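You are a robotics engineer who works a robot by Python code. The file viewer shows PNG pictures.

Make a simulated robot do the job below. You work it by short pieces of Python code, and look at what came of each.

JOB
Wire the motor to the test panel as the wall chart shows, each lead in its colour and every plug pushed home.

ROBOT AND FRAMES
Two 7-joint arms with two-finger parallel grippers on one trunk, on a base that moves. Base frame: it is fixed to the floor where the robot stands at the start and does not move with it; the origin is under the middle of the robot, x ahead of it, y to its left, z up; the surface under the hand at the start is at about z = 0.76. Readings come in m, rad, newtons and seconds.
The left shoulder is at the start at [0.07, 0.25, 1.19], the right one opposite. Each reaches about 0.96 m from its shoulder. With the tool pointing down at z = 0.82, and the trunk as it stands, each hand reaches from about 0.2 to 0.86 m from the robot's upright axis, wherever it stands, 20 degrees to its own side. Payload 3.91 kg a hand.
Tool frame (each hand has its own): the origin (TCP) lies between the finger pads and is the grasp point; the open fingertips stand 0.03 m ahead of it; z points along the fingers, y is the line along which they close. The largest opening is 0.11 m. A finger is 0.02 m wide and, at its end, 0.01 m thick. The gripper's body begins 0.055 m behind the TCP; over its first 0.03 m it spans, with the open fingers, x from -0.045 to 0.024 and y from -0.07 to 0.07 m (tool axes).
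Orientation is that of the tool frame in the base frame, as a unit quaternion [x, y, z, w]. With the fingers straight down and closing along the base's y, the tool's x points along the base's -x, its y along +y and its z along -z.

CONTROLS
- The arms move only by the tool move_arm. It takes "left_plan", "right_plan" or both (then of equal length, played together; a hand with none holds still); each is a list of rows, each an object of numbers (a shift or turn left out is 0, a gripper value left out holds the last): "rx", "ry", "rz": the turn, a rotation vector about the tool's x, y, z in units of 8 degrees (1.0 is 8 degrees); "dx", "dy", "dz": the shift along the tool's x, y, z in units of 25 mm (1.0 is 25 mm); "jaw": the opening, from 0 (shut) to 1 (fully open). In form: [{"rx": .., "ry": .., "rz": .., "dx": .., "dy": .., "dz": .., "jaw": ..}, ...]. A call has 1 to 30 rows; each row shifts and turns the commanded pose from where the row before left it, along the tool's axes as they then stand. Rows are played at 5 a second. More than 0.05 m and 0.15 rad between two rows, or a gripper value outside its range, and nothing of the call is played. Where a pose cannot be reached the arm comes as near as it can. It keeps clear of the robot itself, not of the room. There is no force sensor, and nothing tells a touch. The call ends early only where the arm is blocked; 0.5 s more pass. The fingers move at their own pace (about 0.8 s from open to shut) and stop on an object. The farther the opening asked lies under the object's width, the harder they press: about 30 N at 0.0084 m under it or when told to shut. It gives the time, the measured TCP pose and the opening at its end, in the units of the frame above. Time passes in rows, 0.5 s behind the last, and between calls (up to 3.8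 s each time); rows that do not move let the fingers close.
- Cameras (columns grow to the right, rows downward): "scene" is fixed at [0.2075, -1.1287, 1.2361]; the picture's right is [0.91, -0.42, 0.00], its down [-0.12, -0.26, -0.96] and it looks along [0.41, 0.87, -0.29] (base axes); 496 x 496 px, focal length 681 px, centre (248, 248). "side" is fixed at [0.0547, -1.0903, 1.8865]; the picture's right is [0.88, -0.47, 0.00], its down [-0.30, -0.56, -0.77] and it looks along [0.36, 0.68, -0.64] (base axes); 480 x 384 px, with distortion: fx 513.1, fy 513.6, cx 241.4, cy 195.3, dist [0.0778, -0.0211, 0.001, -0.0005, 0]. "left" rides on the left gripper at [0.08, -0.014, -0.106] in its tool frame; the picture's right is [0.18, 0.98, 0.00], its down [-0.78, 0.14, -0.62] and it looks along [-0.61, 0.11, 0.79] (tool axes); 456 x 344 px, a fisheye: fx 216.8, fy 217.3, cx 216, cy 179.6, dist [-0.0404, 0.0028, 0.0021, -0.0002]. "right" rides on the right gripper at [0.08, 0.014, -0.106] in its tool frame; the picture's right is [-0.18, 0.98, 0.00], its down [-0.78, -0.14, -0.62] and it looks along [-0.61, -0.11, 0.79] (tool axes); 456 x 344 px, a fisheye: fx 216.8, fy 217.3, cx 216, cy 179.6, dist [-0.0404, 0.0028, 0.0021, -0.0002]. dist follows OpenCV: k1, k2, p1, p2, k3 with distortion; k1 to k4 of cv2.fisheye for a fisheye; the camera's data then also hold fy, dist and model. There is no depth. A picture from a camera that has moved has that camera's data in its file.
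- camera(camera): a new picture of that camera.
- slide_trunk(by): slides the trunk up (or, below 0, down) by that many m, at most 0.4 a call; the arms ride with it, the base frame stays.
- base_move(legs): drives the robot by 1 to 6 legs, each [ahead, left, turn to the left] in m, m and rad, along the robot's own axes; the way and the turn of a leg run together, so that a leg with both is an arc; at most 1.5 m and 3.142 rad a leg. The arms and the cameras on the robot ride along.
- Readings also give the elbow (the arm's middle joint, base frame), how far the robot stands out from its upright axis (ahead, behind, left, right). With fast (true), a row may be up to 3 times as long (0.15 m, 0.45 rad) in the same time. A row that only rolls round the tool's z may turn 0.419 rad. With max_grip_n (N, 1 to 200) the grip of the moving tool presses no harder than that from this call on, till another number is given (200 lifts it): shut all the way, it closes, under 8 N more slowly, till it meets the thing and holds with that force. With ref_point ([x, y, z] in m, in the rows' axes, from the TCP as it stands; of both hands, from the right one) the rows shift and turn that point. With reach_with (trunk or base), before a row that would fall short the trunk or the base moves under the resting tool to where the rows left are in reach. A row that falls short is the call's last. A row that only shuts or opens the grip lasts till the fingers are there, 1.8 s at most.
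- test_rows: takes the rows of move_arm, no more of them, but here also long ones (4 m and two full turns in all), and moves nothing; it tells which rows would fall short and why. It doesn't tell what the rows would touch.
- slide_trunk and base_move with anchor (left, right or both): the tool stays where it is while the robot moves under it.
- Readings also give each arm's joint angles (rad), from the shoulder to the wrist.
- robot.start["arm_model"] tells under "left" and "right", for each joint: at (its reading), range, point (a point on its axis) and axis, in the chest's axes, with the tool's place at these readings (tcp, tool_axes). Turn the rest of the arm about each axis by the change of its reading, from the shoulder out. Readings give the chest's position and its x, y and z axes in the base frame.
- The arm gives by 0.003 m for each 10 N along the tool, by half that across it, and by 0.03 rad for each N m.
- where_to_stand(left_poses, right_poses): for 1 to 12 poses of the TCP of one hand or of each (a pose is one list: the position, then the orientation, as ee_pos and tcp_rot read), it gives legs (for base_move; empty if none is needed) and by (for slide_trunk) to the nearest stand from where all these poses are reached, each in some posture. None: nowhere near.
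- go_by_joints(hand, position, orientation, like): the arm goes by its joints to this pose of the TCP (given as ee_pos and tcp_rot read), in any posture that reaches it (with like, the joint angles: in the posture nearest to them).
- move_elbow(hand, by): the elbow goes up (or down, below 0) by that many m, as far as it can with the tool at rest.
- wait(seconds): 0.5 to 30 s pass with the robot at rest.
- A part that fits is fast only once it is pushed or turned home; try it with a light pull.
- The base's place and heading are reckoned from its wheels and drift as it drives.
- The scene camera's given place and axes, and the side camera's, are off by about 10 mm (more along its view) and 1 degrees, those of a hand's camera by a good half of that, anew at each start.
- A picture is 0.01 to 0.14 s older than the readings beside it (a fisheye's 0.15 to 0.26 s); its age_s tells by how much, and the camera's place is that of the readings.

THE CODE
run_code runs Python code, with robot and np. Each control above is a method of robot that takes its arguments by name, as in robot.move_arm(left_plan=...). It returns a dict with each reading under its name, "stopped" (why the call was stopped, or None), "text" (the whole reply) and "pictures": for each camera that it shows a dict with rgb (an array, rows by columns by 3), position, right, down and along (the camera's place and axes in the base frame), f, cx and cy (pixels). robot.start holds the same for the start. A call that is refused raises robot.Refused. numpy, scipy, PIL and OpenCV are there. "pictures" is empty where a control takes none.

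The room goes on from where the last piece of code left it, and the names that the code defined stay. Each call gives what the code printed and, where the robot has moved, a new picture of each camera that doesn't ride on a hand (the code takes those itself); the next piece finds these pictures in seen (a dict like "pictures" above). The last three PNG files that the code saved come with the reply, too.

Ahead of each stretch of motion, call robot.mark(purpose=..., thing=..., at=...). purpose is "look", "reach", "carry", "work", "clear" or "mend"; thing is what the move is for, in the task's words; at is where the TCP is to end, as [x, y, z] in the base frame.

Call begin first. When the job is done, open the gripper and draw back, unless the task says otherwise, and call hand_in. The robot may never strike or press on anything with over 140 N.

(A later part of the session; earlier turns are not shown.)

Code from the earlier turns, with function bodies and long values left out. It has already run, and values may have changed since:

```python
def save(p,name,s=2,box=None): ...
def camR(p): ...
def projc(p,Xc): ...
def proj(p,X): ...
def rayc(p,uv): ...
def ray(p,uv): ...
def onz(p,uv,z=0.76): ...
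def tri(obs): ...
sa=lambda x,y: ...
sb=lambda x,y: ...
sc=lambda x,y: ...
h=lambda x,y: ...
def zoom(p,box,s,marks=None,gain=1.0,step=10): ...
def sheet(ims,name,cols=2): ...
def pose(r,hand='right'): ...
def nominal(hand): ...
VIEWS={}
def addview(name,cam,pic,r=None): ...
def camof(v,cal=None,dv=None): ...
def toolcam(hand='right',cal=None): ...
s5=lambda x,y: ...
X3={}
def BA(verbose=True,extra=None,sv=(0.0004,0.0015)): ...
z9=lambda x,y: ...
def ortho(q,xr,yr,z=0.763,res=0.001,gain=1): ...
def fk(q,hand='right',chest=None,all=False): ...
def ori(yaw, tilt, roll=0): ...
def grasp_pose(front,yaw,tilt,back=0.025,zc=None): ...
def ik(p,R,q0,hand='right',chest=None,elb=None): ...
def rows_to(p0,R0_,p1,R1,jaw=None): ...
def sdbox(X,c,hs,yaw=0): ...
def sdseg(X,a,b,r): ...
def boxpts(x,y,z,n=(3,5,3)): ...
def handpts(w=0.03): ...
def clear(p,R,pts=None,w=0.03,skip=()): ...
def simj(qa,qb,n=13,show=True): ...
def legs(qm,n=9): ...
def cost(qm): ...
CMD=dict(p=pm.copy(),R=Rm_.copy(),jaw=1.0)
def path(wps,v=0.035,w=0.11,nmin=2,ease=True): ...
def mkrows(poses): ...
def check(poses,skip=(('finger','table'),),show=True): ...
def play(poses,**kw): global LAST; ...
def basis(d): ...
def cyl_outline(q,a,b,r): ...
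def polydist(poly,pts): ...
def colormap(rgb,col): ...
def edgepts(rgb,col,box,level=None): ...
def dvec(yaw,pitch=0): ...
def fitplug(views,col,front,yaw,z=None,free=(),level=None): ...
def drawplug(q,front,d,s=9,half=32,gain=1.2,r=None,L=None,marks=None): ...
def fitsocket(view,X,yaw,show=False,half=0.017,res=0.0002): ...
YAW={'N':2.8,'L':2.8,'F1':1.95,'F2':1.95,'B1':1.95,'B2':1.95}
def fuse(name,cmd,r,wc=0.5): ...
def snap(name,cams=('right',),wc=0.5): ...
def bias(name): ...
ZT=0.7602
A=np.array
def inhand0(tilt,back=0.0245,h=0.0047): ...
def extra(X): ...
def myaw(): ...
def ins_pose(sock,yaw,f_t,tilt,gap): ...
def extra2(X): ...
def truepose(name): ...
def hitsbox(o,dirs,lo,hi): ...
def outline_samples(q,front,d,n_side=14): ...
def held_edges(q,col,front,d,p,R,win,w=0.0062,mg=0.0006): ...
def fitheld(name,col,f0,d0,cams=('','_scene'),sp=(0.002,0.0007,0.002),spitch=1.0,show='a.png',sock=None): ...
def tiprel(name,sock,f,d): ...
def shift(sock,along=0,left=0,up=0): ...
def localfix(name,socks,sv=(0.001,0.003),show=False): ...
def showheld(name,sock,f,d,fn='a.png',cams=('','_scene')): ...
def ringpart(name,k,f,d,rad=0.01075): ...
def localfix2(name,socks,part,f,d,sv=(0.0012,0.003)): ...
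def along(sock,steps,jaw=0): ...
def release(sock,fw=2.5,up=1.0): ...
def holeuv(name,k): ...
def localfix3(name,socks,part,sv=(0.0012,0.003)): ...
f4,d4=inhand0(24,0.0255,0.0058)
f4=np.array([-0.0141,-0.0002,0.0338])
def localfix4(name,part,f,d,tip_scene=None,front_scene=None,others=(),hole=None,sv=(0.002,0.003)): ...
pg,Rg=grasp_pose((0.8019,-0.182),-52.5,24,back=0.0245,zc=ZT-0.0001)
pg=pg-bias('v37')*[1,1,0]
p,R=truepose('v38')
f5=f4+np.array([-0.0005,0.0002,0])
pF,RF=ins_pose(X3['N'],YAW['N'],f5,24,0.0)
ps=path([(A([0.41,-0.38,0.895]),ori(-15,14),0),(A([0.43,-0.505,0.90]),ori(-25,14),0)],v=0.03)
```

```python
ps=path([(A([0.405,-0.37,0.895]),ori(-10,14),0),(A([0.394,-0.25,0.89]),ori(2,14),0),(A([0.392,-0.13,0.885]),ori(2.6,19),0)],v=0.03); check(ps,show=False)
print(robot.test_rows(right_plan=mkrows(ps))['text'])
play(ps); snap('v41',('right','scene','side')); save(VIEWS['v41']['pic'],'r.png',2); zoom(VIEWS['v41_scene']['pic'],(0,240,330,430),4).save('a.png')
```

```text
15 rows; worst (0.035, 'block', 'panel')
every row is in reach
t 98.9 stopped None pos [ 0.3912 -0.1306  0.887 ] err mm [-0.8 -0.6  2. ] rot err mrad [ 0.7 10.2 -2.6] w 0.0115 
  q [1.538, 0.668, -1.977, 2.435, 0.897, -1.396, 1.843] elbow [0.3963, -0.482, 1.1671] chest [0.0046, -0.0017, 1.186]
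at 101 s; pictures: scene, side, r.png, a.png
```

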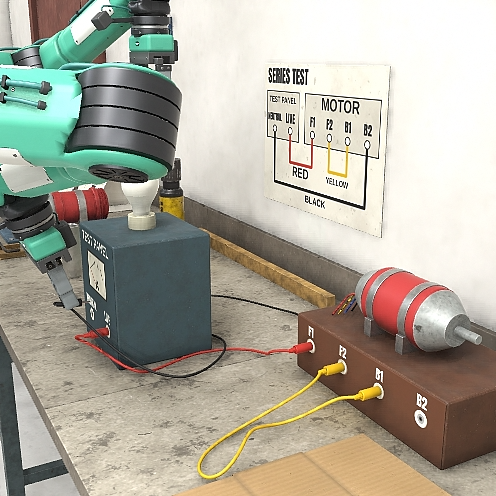

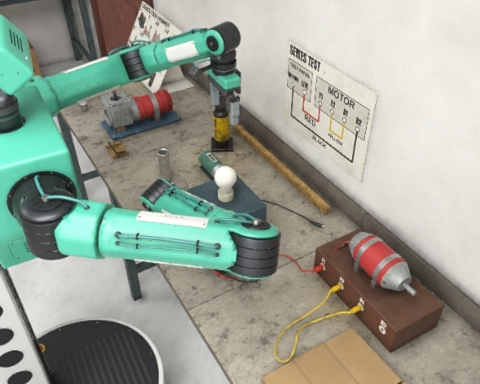

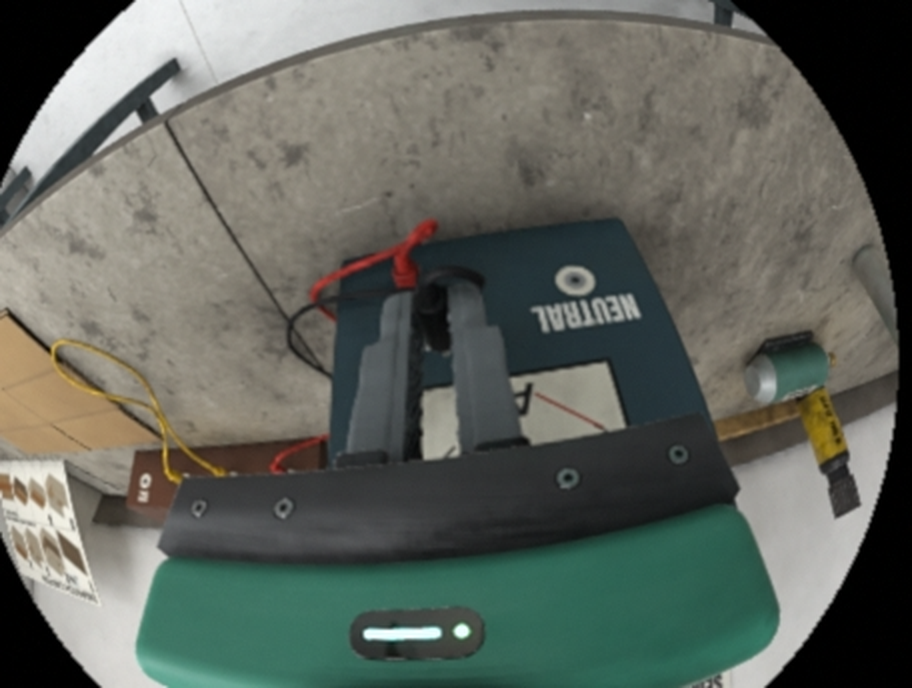

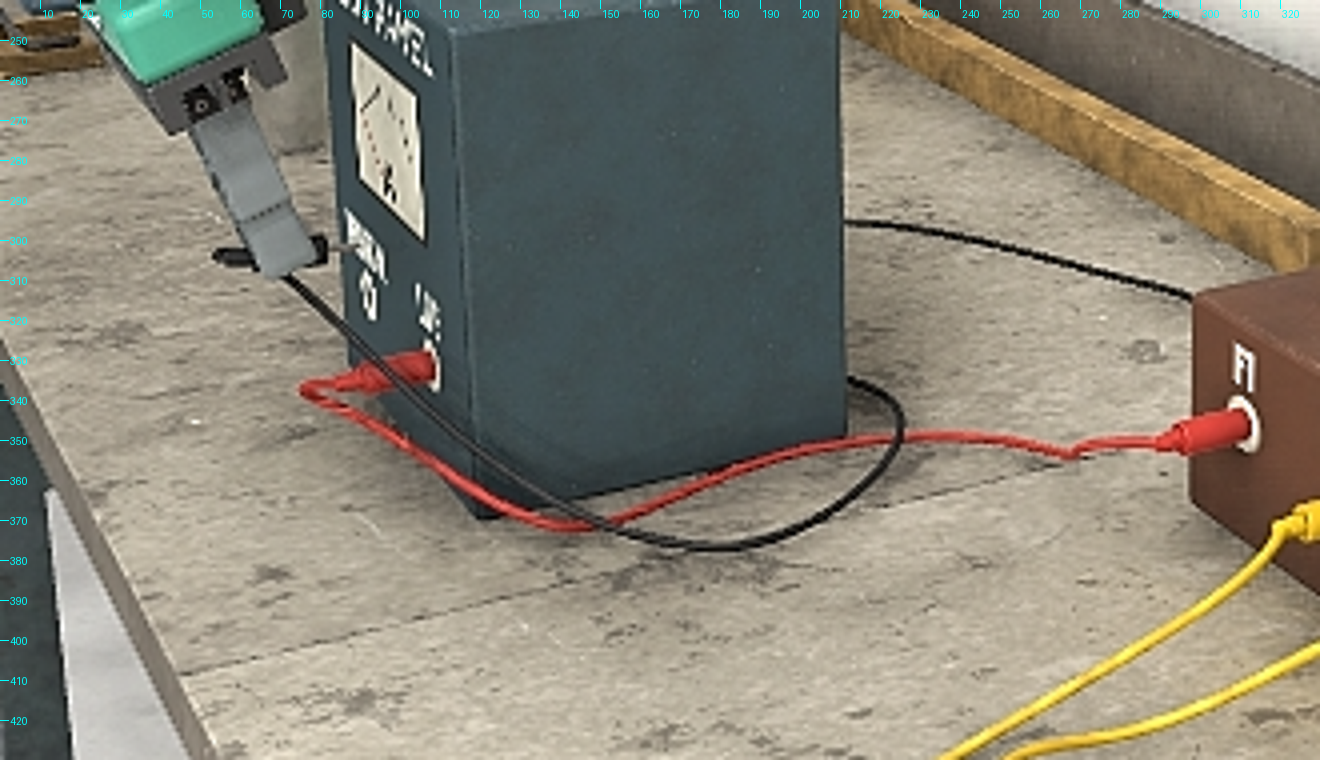

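```python
sheet([zoom(VIEWS['v41']['pic'],(135,100,265,200),7,gain=2.2),zoom(VIEWS['v41_scene']['pic'],(45,280,120,345),11,gain=1.3)],'a.png')
qs,qh=camof('v41_scene'),camof('v41')
curve=np.array([(71,308.5),(80,317.5),(93,331),(105,342.5),(118,354),(135,364),(150,371),(175,377)],float)
cs=np.stack([np.interp(np.linspace(0,7,150),range(8),curve[:,i]) for i in(0,1)],1)
for uvh in [(190,147),(175,148),(160,151),(150,157),(144,166),(149,178),(160,186)]:
    best=min(((np.abs(np.array(tri([(qh,uvh),(qs,c)])[1])).sum(),i) for i,c in enumerate(cs)))
    print(uvh,tri([(qh,uvh),(qs,cs[best[1]])])[0],round(best[0],1),cs[best[1]].round())
p,R=truepose('v41'); print('lower corner',p+R@[0.01,0,0.03],'front corner',p+R@[-0.01,0,0.03],'relief end',p+R@(f5-0.038*d4))
```

```text
(190, 147) [ 0.4235 -0.1557  0.8247] 0.0 [ 90. 328.]
(175, 148) [ 0.4342 -0.1738  0.8128] 0.0 [101. 338.]
(160, 151) [ 0.4398 -0.1923  0.8084] 0.0 [108. 345.]
(150, 157) [ 0.426  -0.1961  0.8266] 0.0 [ 98. 336.]
(144, 166) [ 0.4061 -0.1903  0.8529] 0.0 [ 83. 320.]
(149, 178) [ 0.3937 -0.1791  0.8719] 5.8 [ 71. 308.]
(160, 186) [ 0.3969 -0.1731  0.8731] 16.4 [ 71. 308.]
lower corner [ 0.3917 -0.1302  0.8544] front corner [ 0.4107 -0.1294  0.8608] relief end [ 0.3784 -0.1308  0.8622]
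at 101 s; pictures: a.png
```

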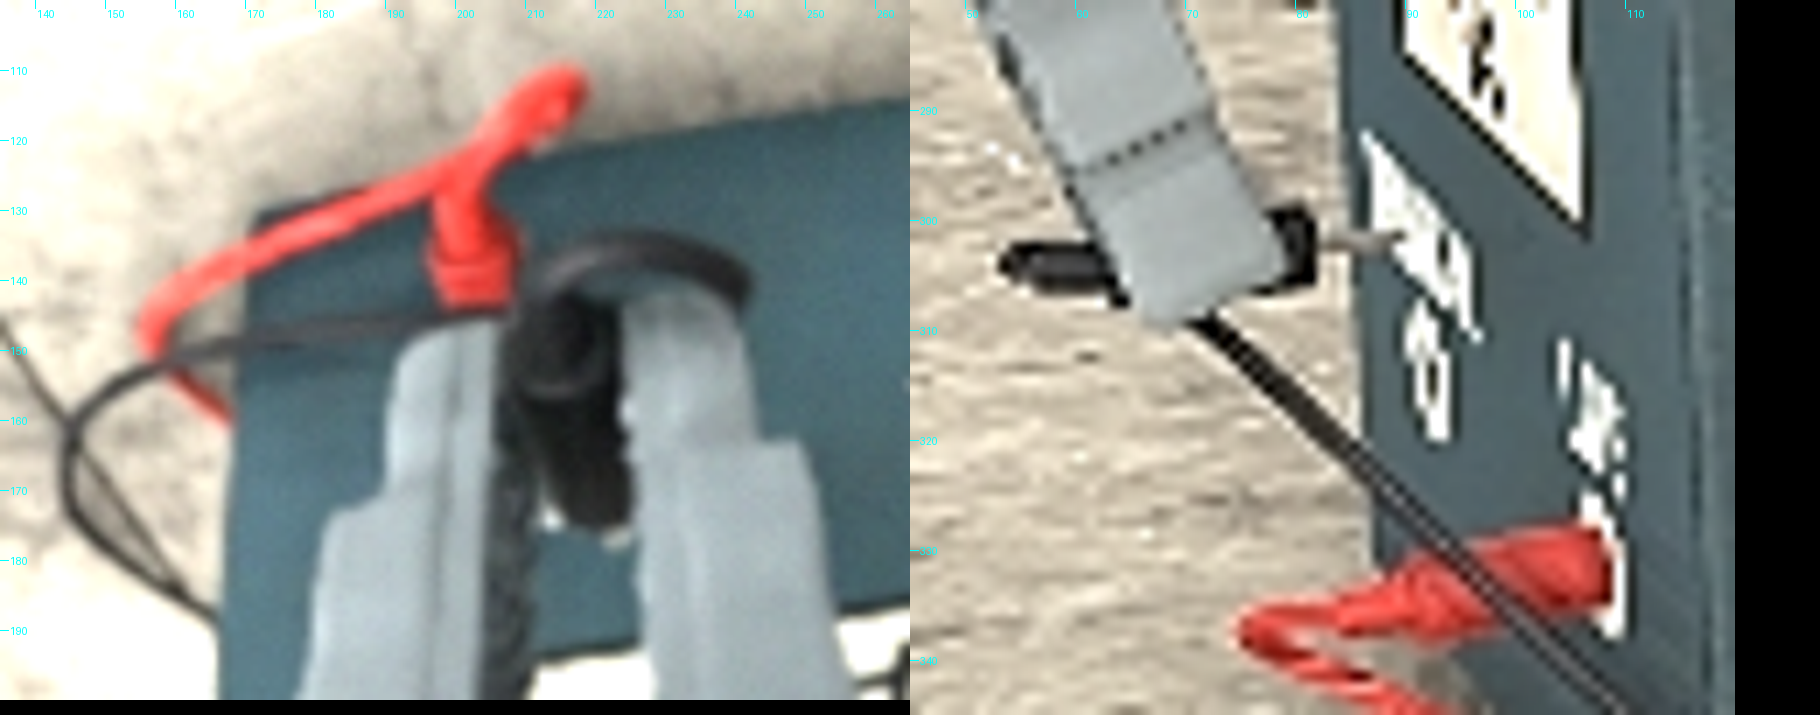

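```python
p1,R1=ins_pose(X3['N'],YAW['N'],f5,24,0.024)
ps=path([(A([0.393,-0.075,0.878]),R1,0),(p1+shift('N',-5,0,18),R1,0)],v=0.018); check(ps,show=False)
play(ps); snap('v42',('right','scene','side'))
sheet([zoom(VIEWS['v42']['pic'],(105,100,265,220),6,gain=2.2),zoom(VIEWS['v42_scene']['pic'],(45,280,130,350),10,gain=1.3)],'a.png')
```

```text
7 rows; worst (0.035, 'finger', 'panel')
t 102.9 stopped None pos [ 0.391  -0.0599  0.852 ] err mm [-2.7 -0.7  0.6] rot err mrad [-0.2  1.7  3.7] w 0.0115 
  q [1.422, 0.424, -1.995, 2.32, 0.737, -1.484, 2.002] elbow [0.4358, -0.3948, 1.1263] chest [0.0053, -0.0001, 1.19]
at 104 s; pictures: scene, side, a.png
```

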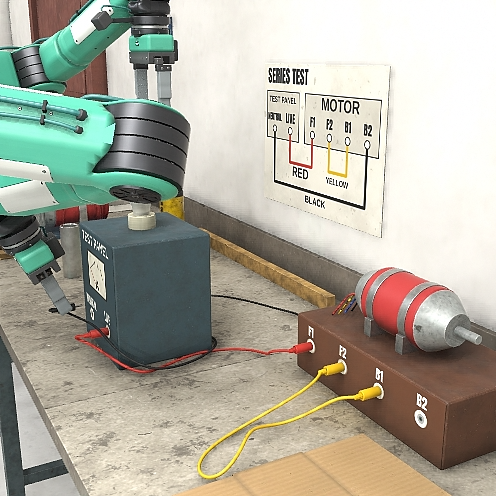

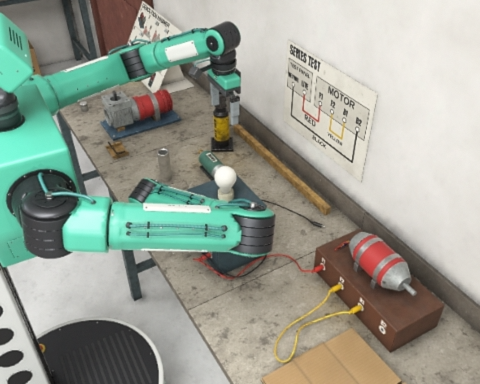

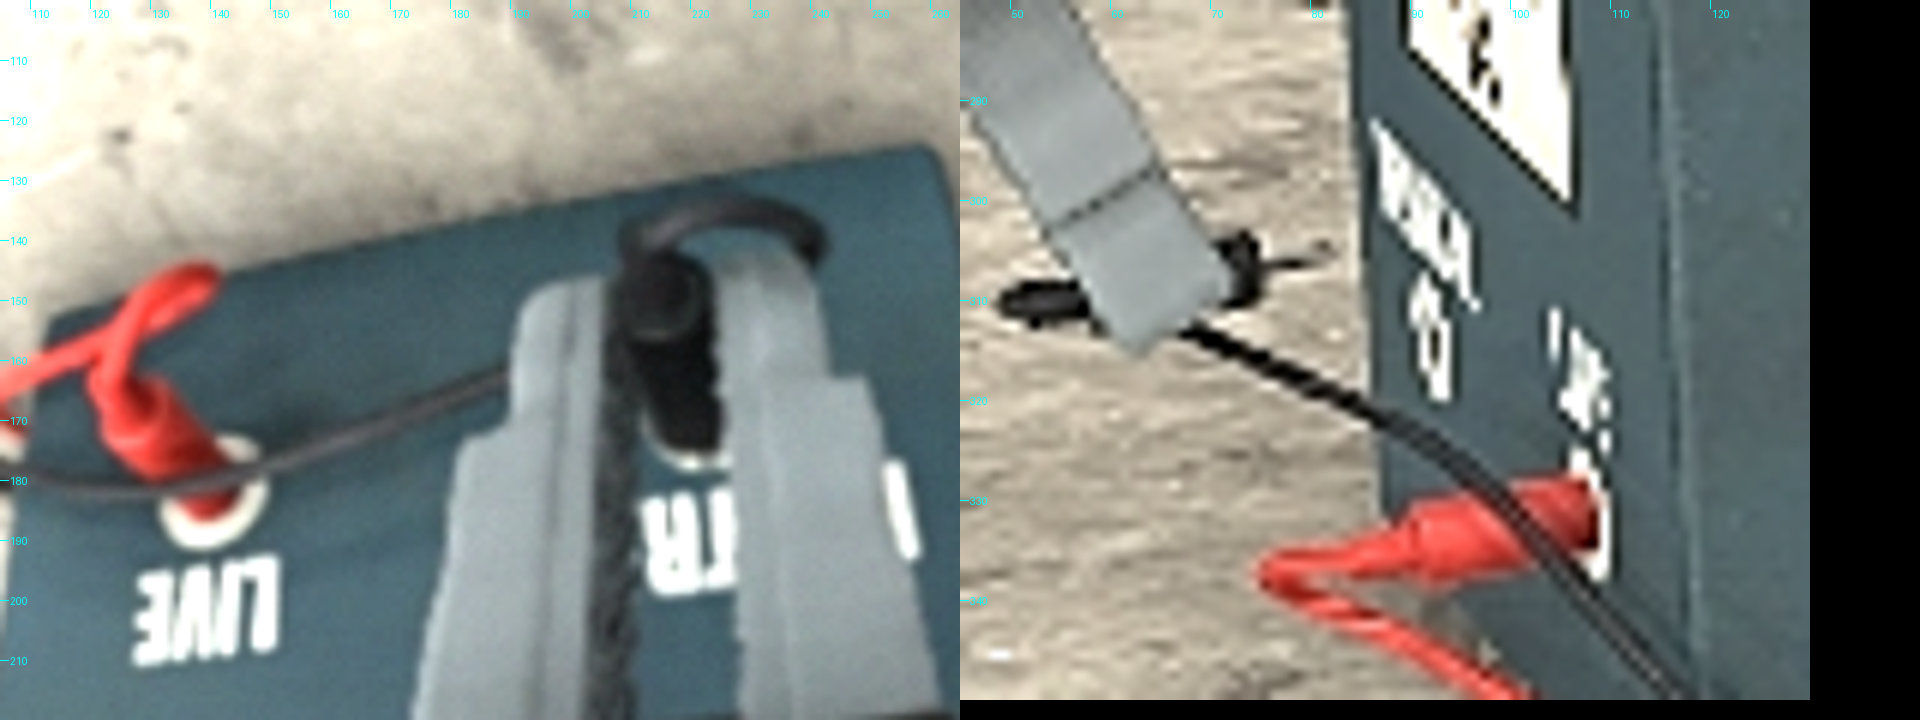

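```python
p1,R1=ins_pose(X3['N'],YAW['N'],f5,24,0.020)
play([(p1+shift('N',-8,0,11),R1,0),(p1+shift('N',-6.5,0,4),R1,0),(p1+shift('N',-4,0,0.5),R1,0),(p1+shift('N',-1.5,0,0.2),R1,0),(p1+shift('N',0,0,0.2),R1,0)])
snap('v43',('right','scene','side')); localfix4('v43','N',f5,d4,sv=(0.001,0.003)); showheld('v43','N',f5,d4)
sheet([zoom(VIEWS['v43']['pic'],(105,100,265,220),6,gain=2.2),zoom(VIEWS['v43_scene']['pic'],(45,280,130,350),10,gain=1.3)],'b.png')
```

```text
t 105.0 stopped None pos [ 0.4032 -0.0591  0.8354] err mm [ 0.5 -0.3  1.8] rot err mrad [1.7 1.8 4.1] w 0.0115 
  q [1.396, 0.428, -2.009, 2.272, 0.705, -1.45, 1.977] elbow [0.4332, -0.3983, 1.114] chest [0.0054, -0.0002, 1.19]
  dv [-0.35  0.43 -0.69  0.09  0.37  0.19] res(sigma) [ 0.1 -0.1] true-cmd [-0.11  0.29  0.23] tip [-6.14  0.47  0.36]
tip rel [-6.14  0.47  0.36]
at 107 s; pictures: scene, side, a.png, b.png
```

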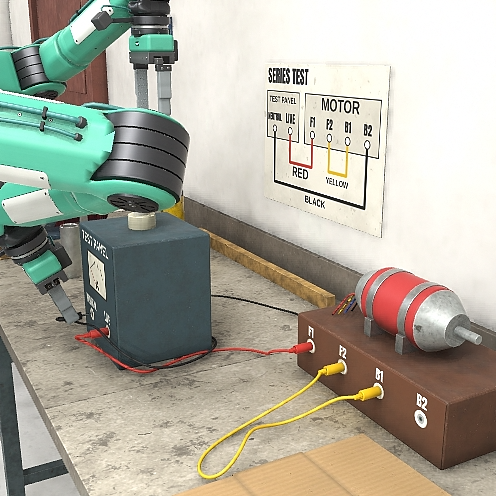

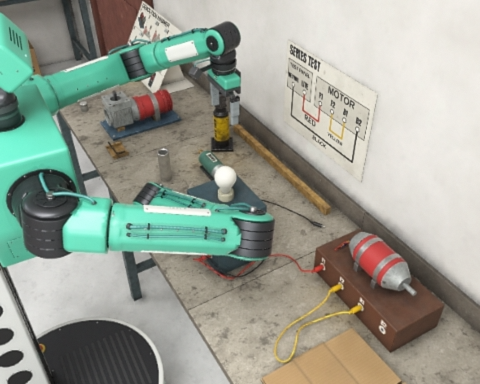

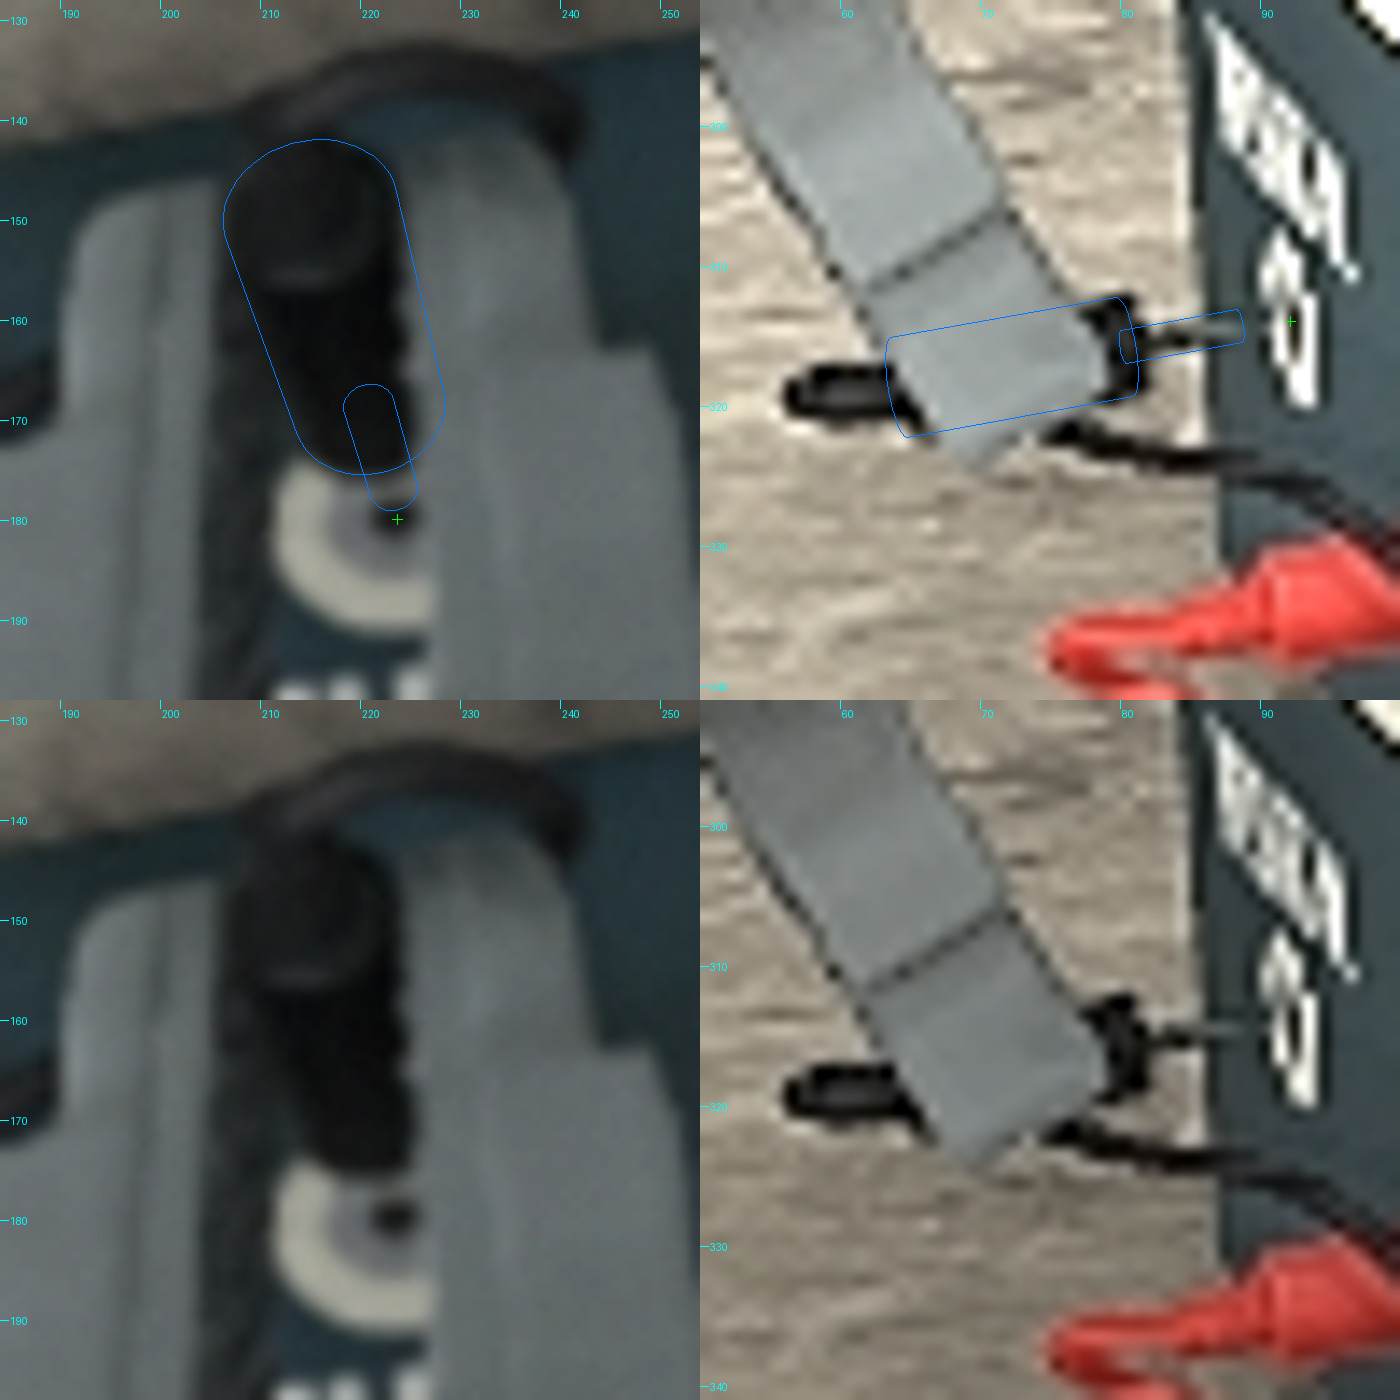

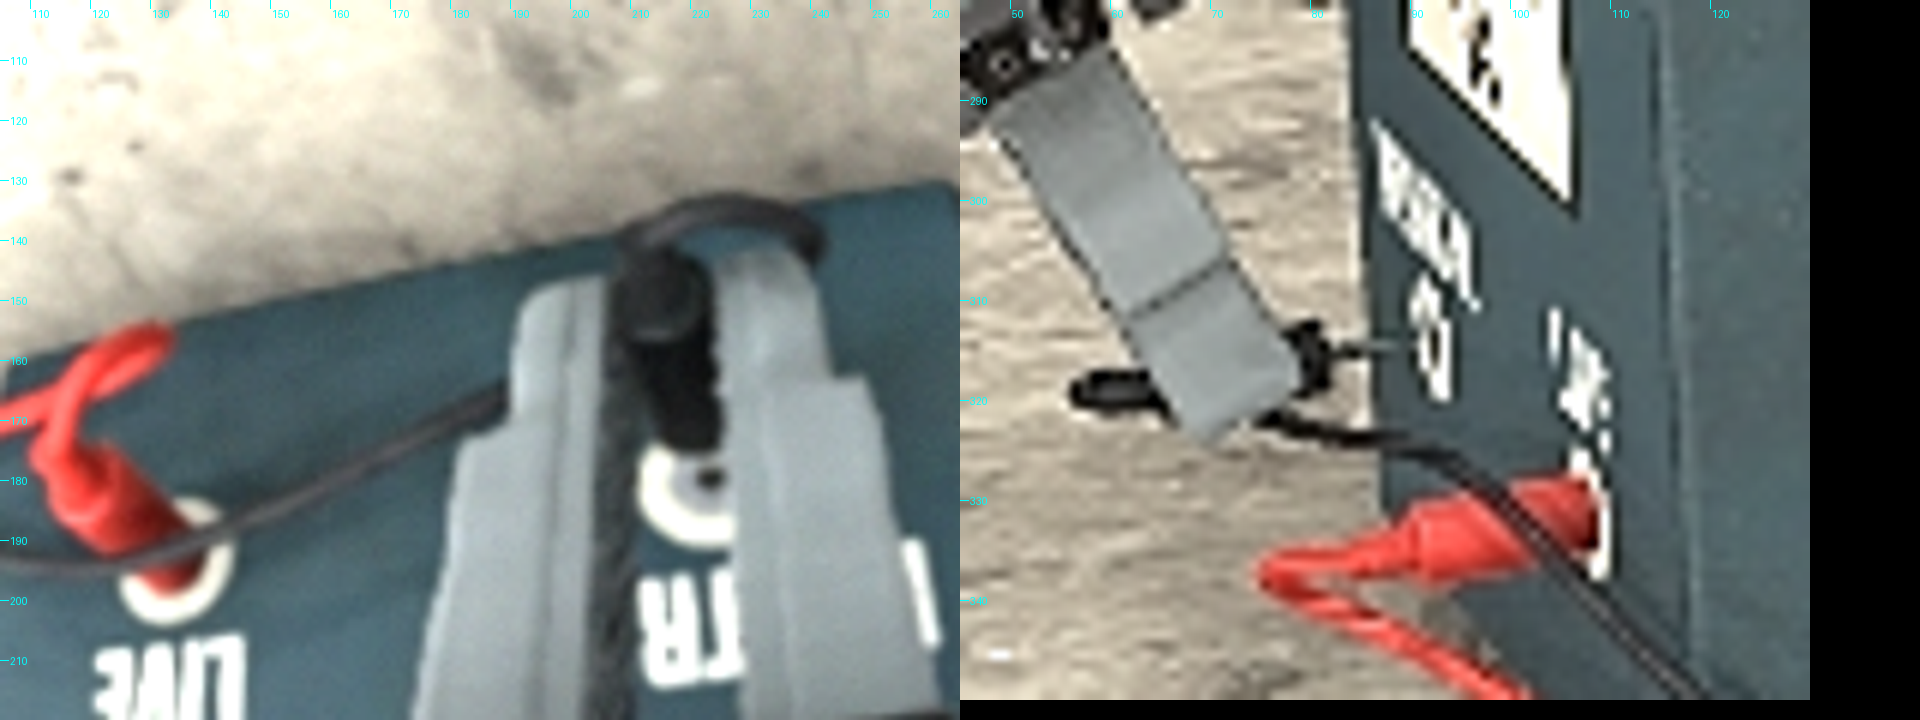

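```python
R=CMD['R']; p0=CMD['p'].copy()
robot.mark(purpose='work',thing='push the black plug home in socket NEUTRAL',at=[float(v) for v in p0+shift('N',19,-0.4,0.4)])
play([(p0+shift('N',s,-0.4,0.4),R,0) for s in(2.5,5.5,8.5,11)])
snap('v44',('right','scene')); showheld('v44','N',f5,d4)
```

```text
t 108.7 stopped None pos [ 0.4112 -0.0586  0.8341] err mm [-2.5  0.1  0.1] rot err mrad [5.1 5.8 6.9] w 0.0115 
  q [1.403, 0.438, -2.0, 2.253, 0.719, -1.428, 1.948] elbow [0.435, -0.4025, 1.1179] chest [0.0049, -0.0001, 1.19]
tip rel [3.6  0.02 0.45]
at 109 s; pictures: scene, side, a.png
```

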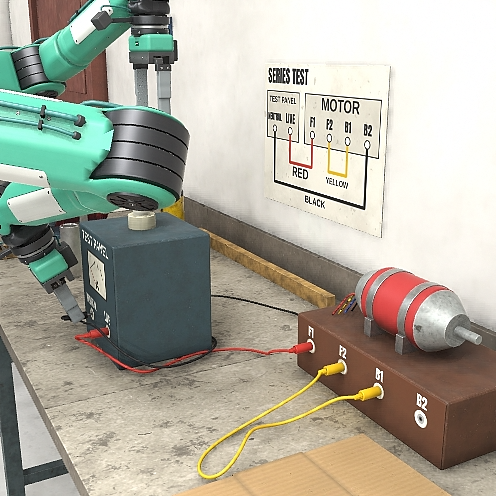

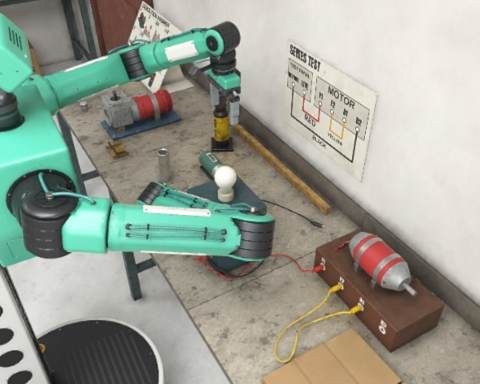

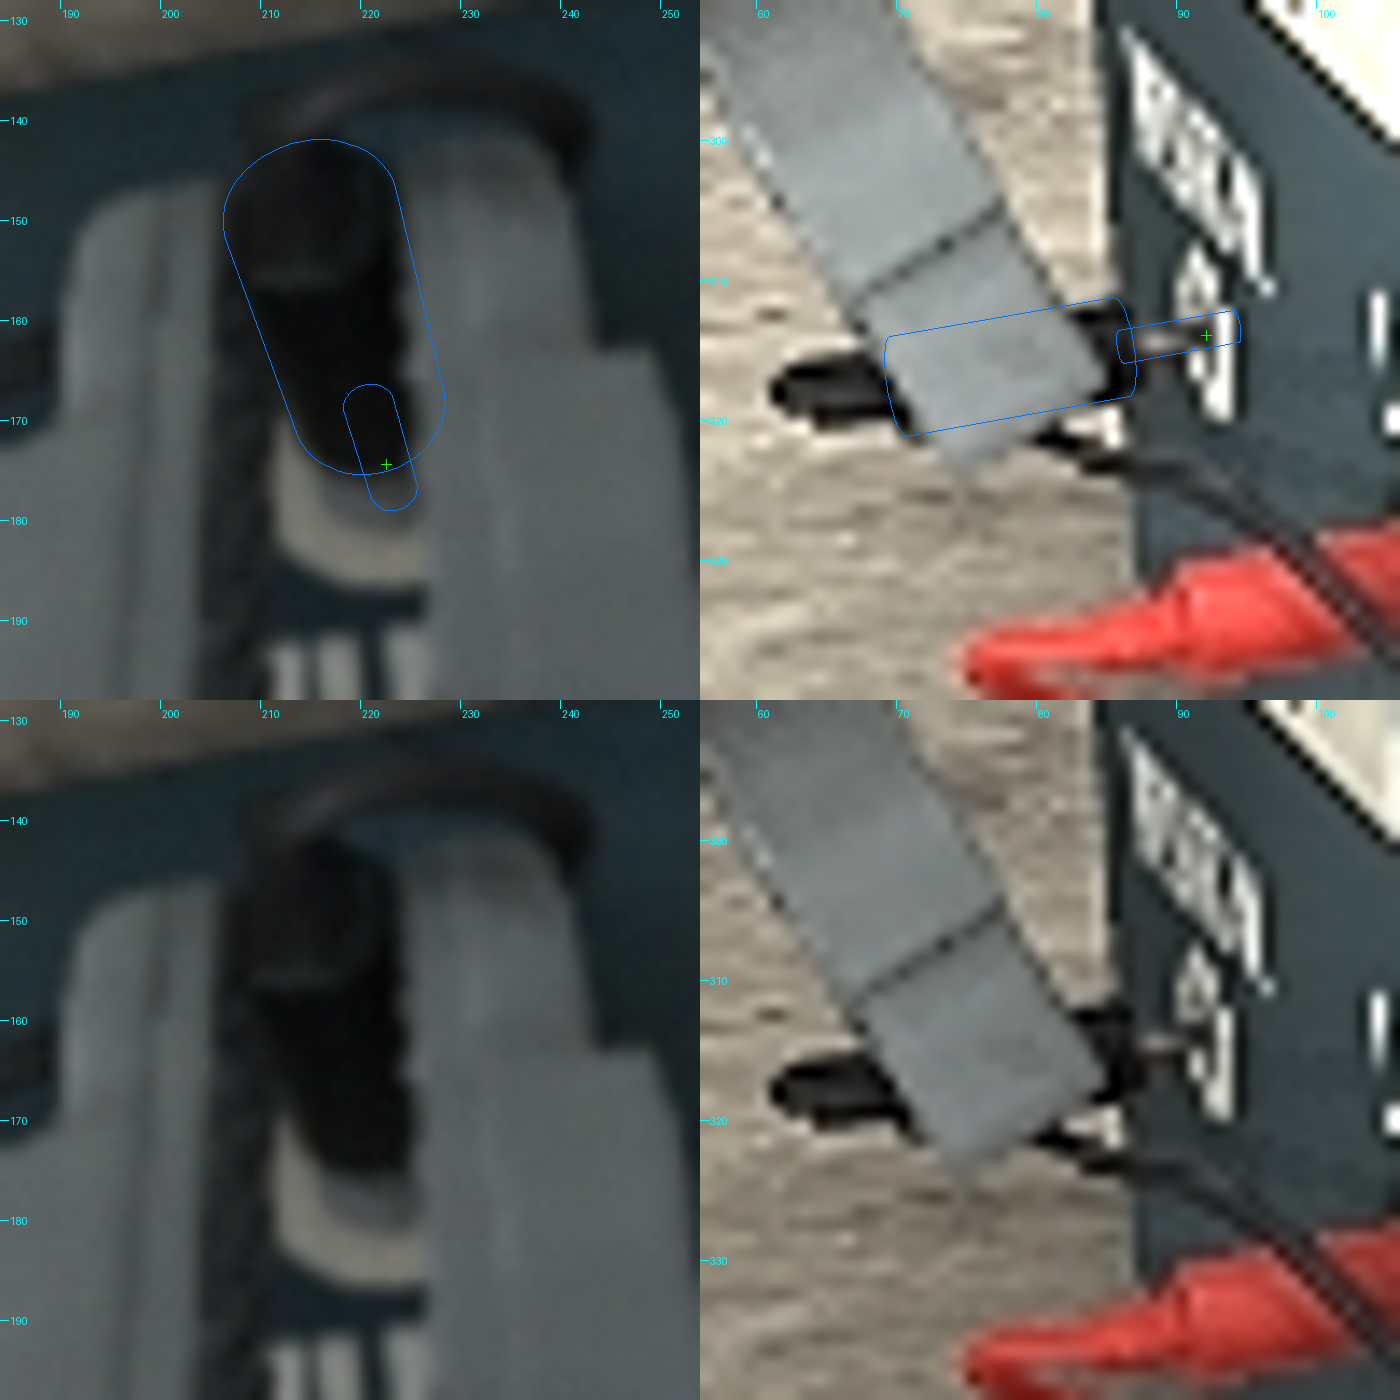

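```python
along('N',(4,8,11.5,13.5,15))
snap('v45',('right','scene'),wc=0); showheld('v45','N',f5,d4); print(bias('v45'))
```

```text
t 109.9 stopped None pos [ 0.4229 -0.0579  0.8349] err mm [-5.8  0.1  0.9] rot err mrad [ 3.8 16.3  2.5] w 0.0115 
  q [1.421, 0.44, -1.997, 2.225, 0.752, -1.4, 1.925] elbow [0.4334, -0.401, 1.1246] chest [0.0031, 0.0006, 1.1901]
tip rel [13.85  0.13  1.  ]
[-0.0058  0.0001  0.0009]
at 110 s; pictures: scene, side, a.png
```

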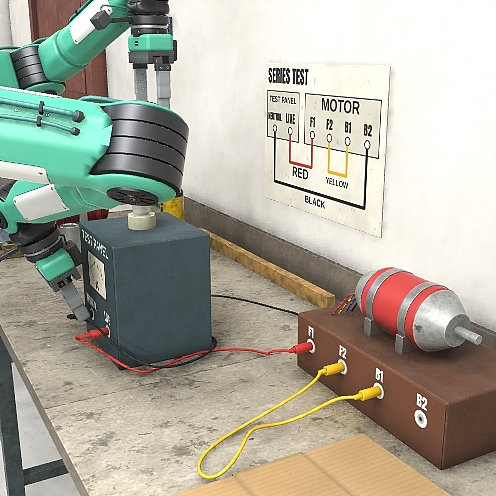

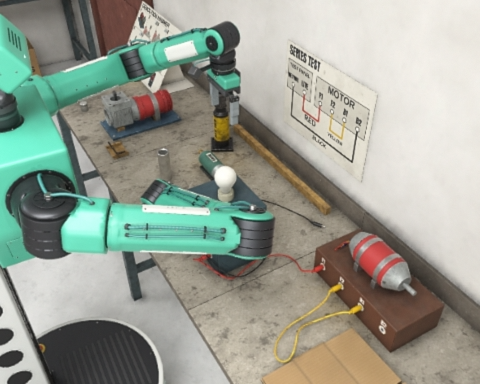

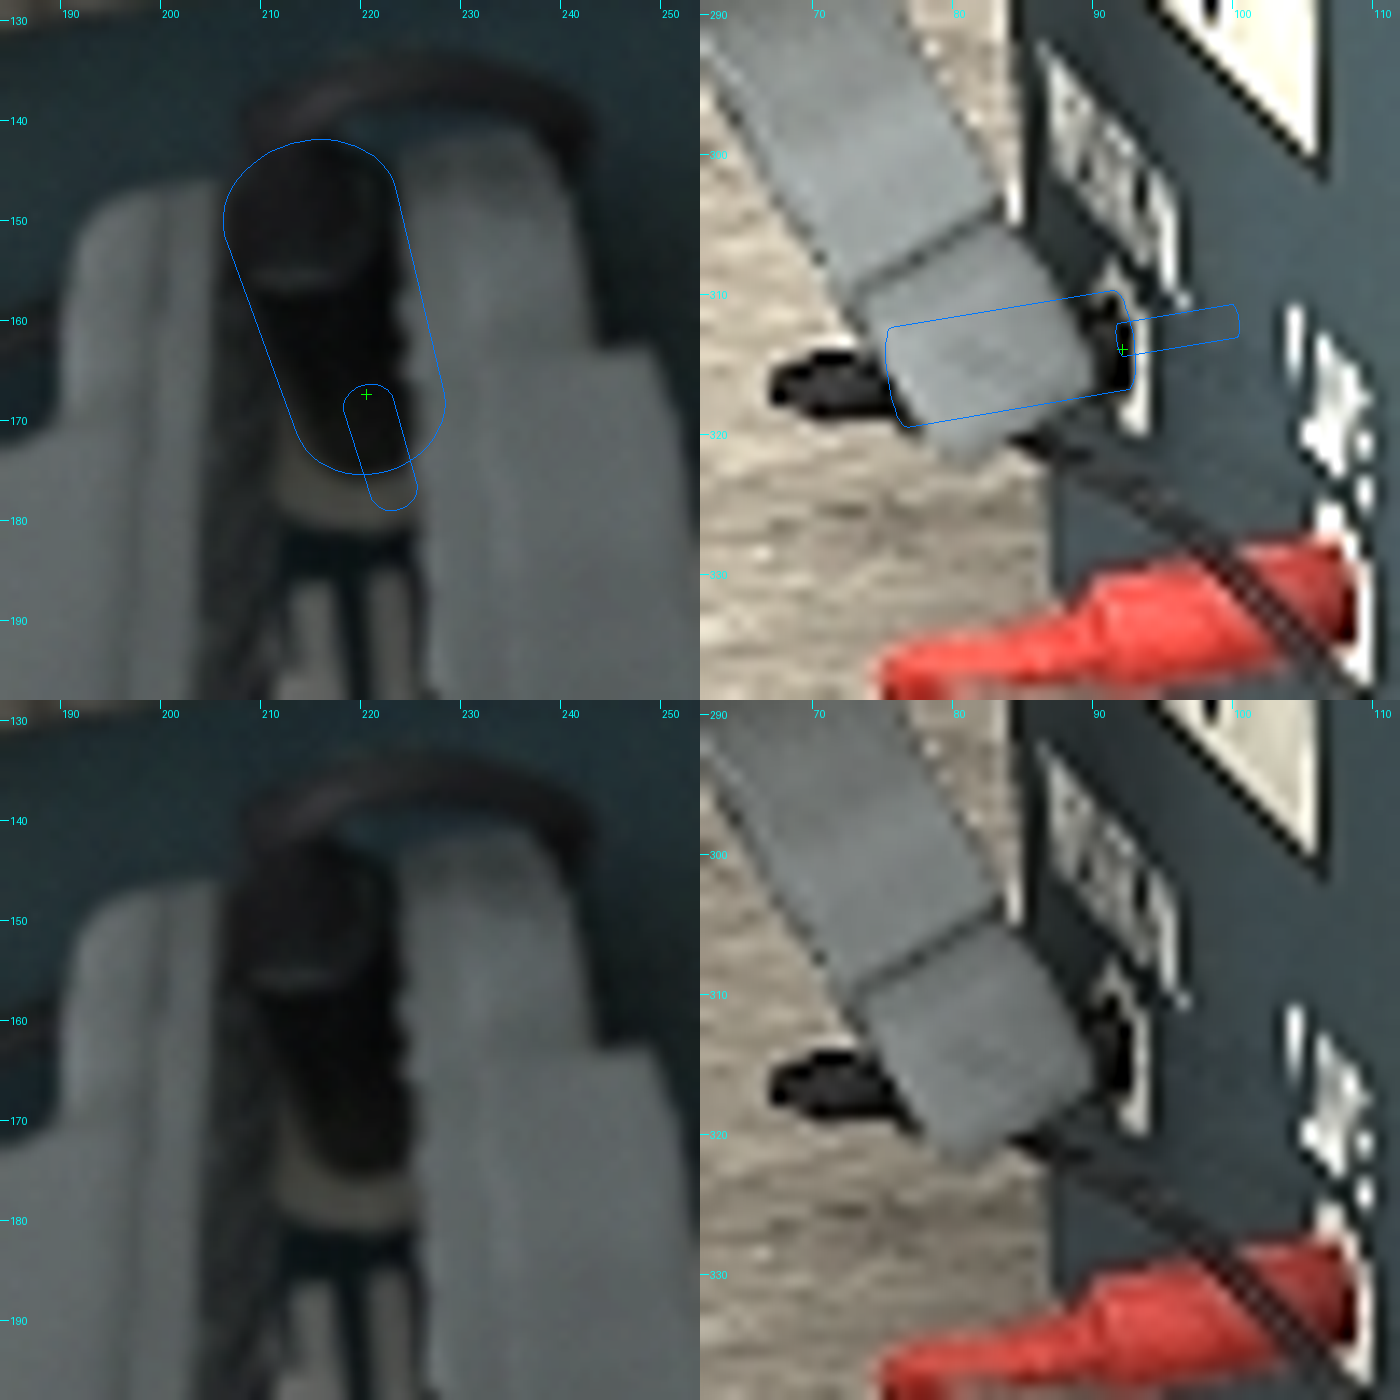

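```python
along('N',(1.5,2.5))
snap('v46',('right','scene'),wc=0); b=bias('v46')@dvec(YAW['N'])*1000; print(b,tiprel('v46','N',f5,d4))
b=np.clip(b,-9.3,-8)
along('N',(b*0.6,b-1,b-4))
snap('v47',('right','scene'),wc=0); print(tiprel('v47','N',f5,d4))
sheet([zoom(VIEWS[v]['pic'],(195,150,245,200),10,gain=2.2) for v in('v45','v46','v47')]+[zoom(VIEWS[v+'_scene']['pic'],(62,295,112,345),10) for v in('v45','v46','v47')],'a.png',3)
```

```text
t 110.5 stopped None pos [ 0.4231 -0.0579  0.8351] err mm [-8.1  0.   1.1] rot err mrad [ 2.8 24.1  6.5] w 0.0115 
  q [1.421, 0.44, -1.993, 2.222, 0.764, -1.396, 1.918] elbow [0.4334, -0.401, 1.1246] chest [0.0019, -0.0005, 1.1892]
-8.112072343010002 [13.883   0.1866  0.9327]
t 111.4 stopped None pos [ 0.4226 -0.0578  0.8345] err mm [3.5 0.7 0.5] rot err mrad [ 2.6 -0.2  0.2] w 0.0115 
  q [1.412, 0.436, -1.998, 2.239, 0.726, -1.422, 1.943] elbow [0.436, -0.4022, 1.1201] chest [0.0063, 0.0001, 1.1891]
[13.8971  0.1479  1.1522]
at 111 s; pictures: scene, side, a.png
```

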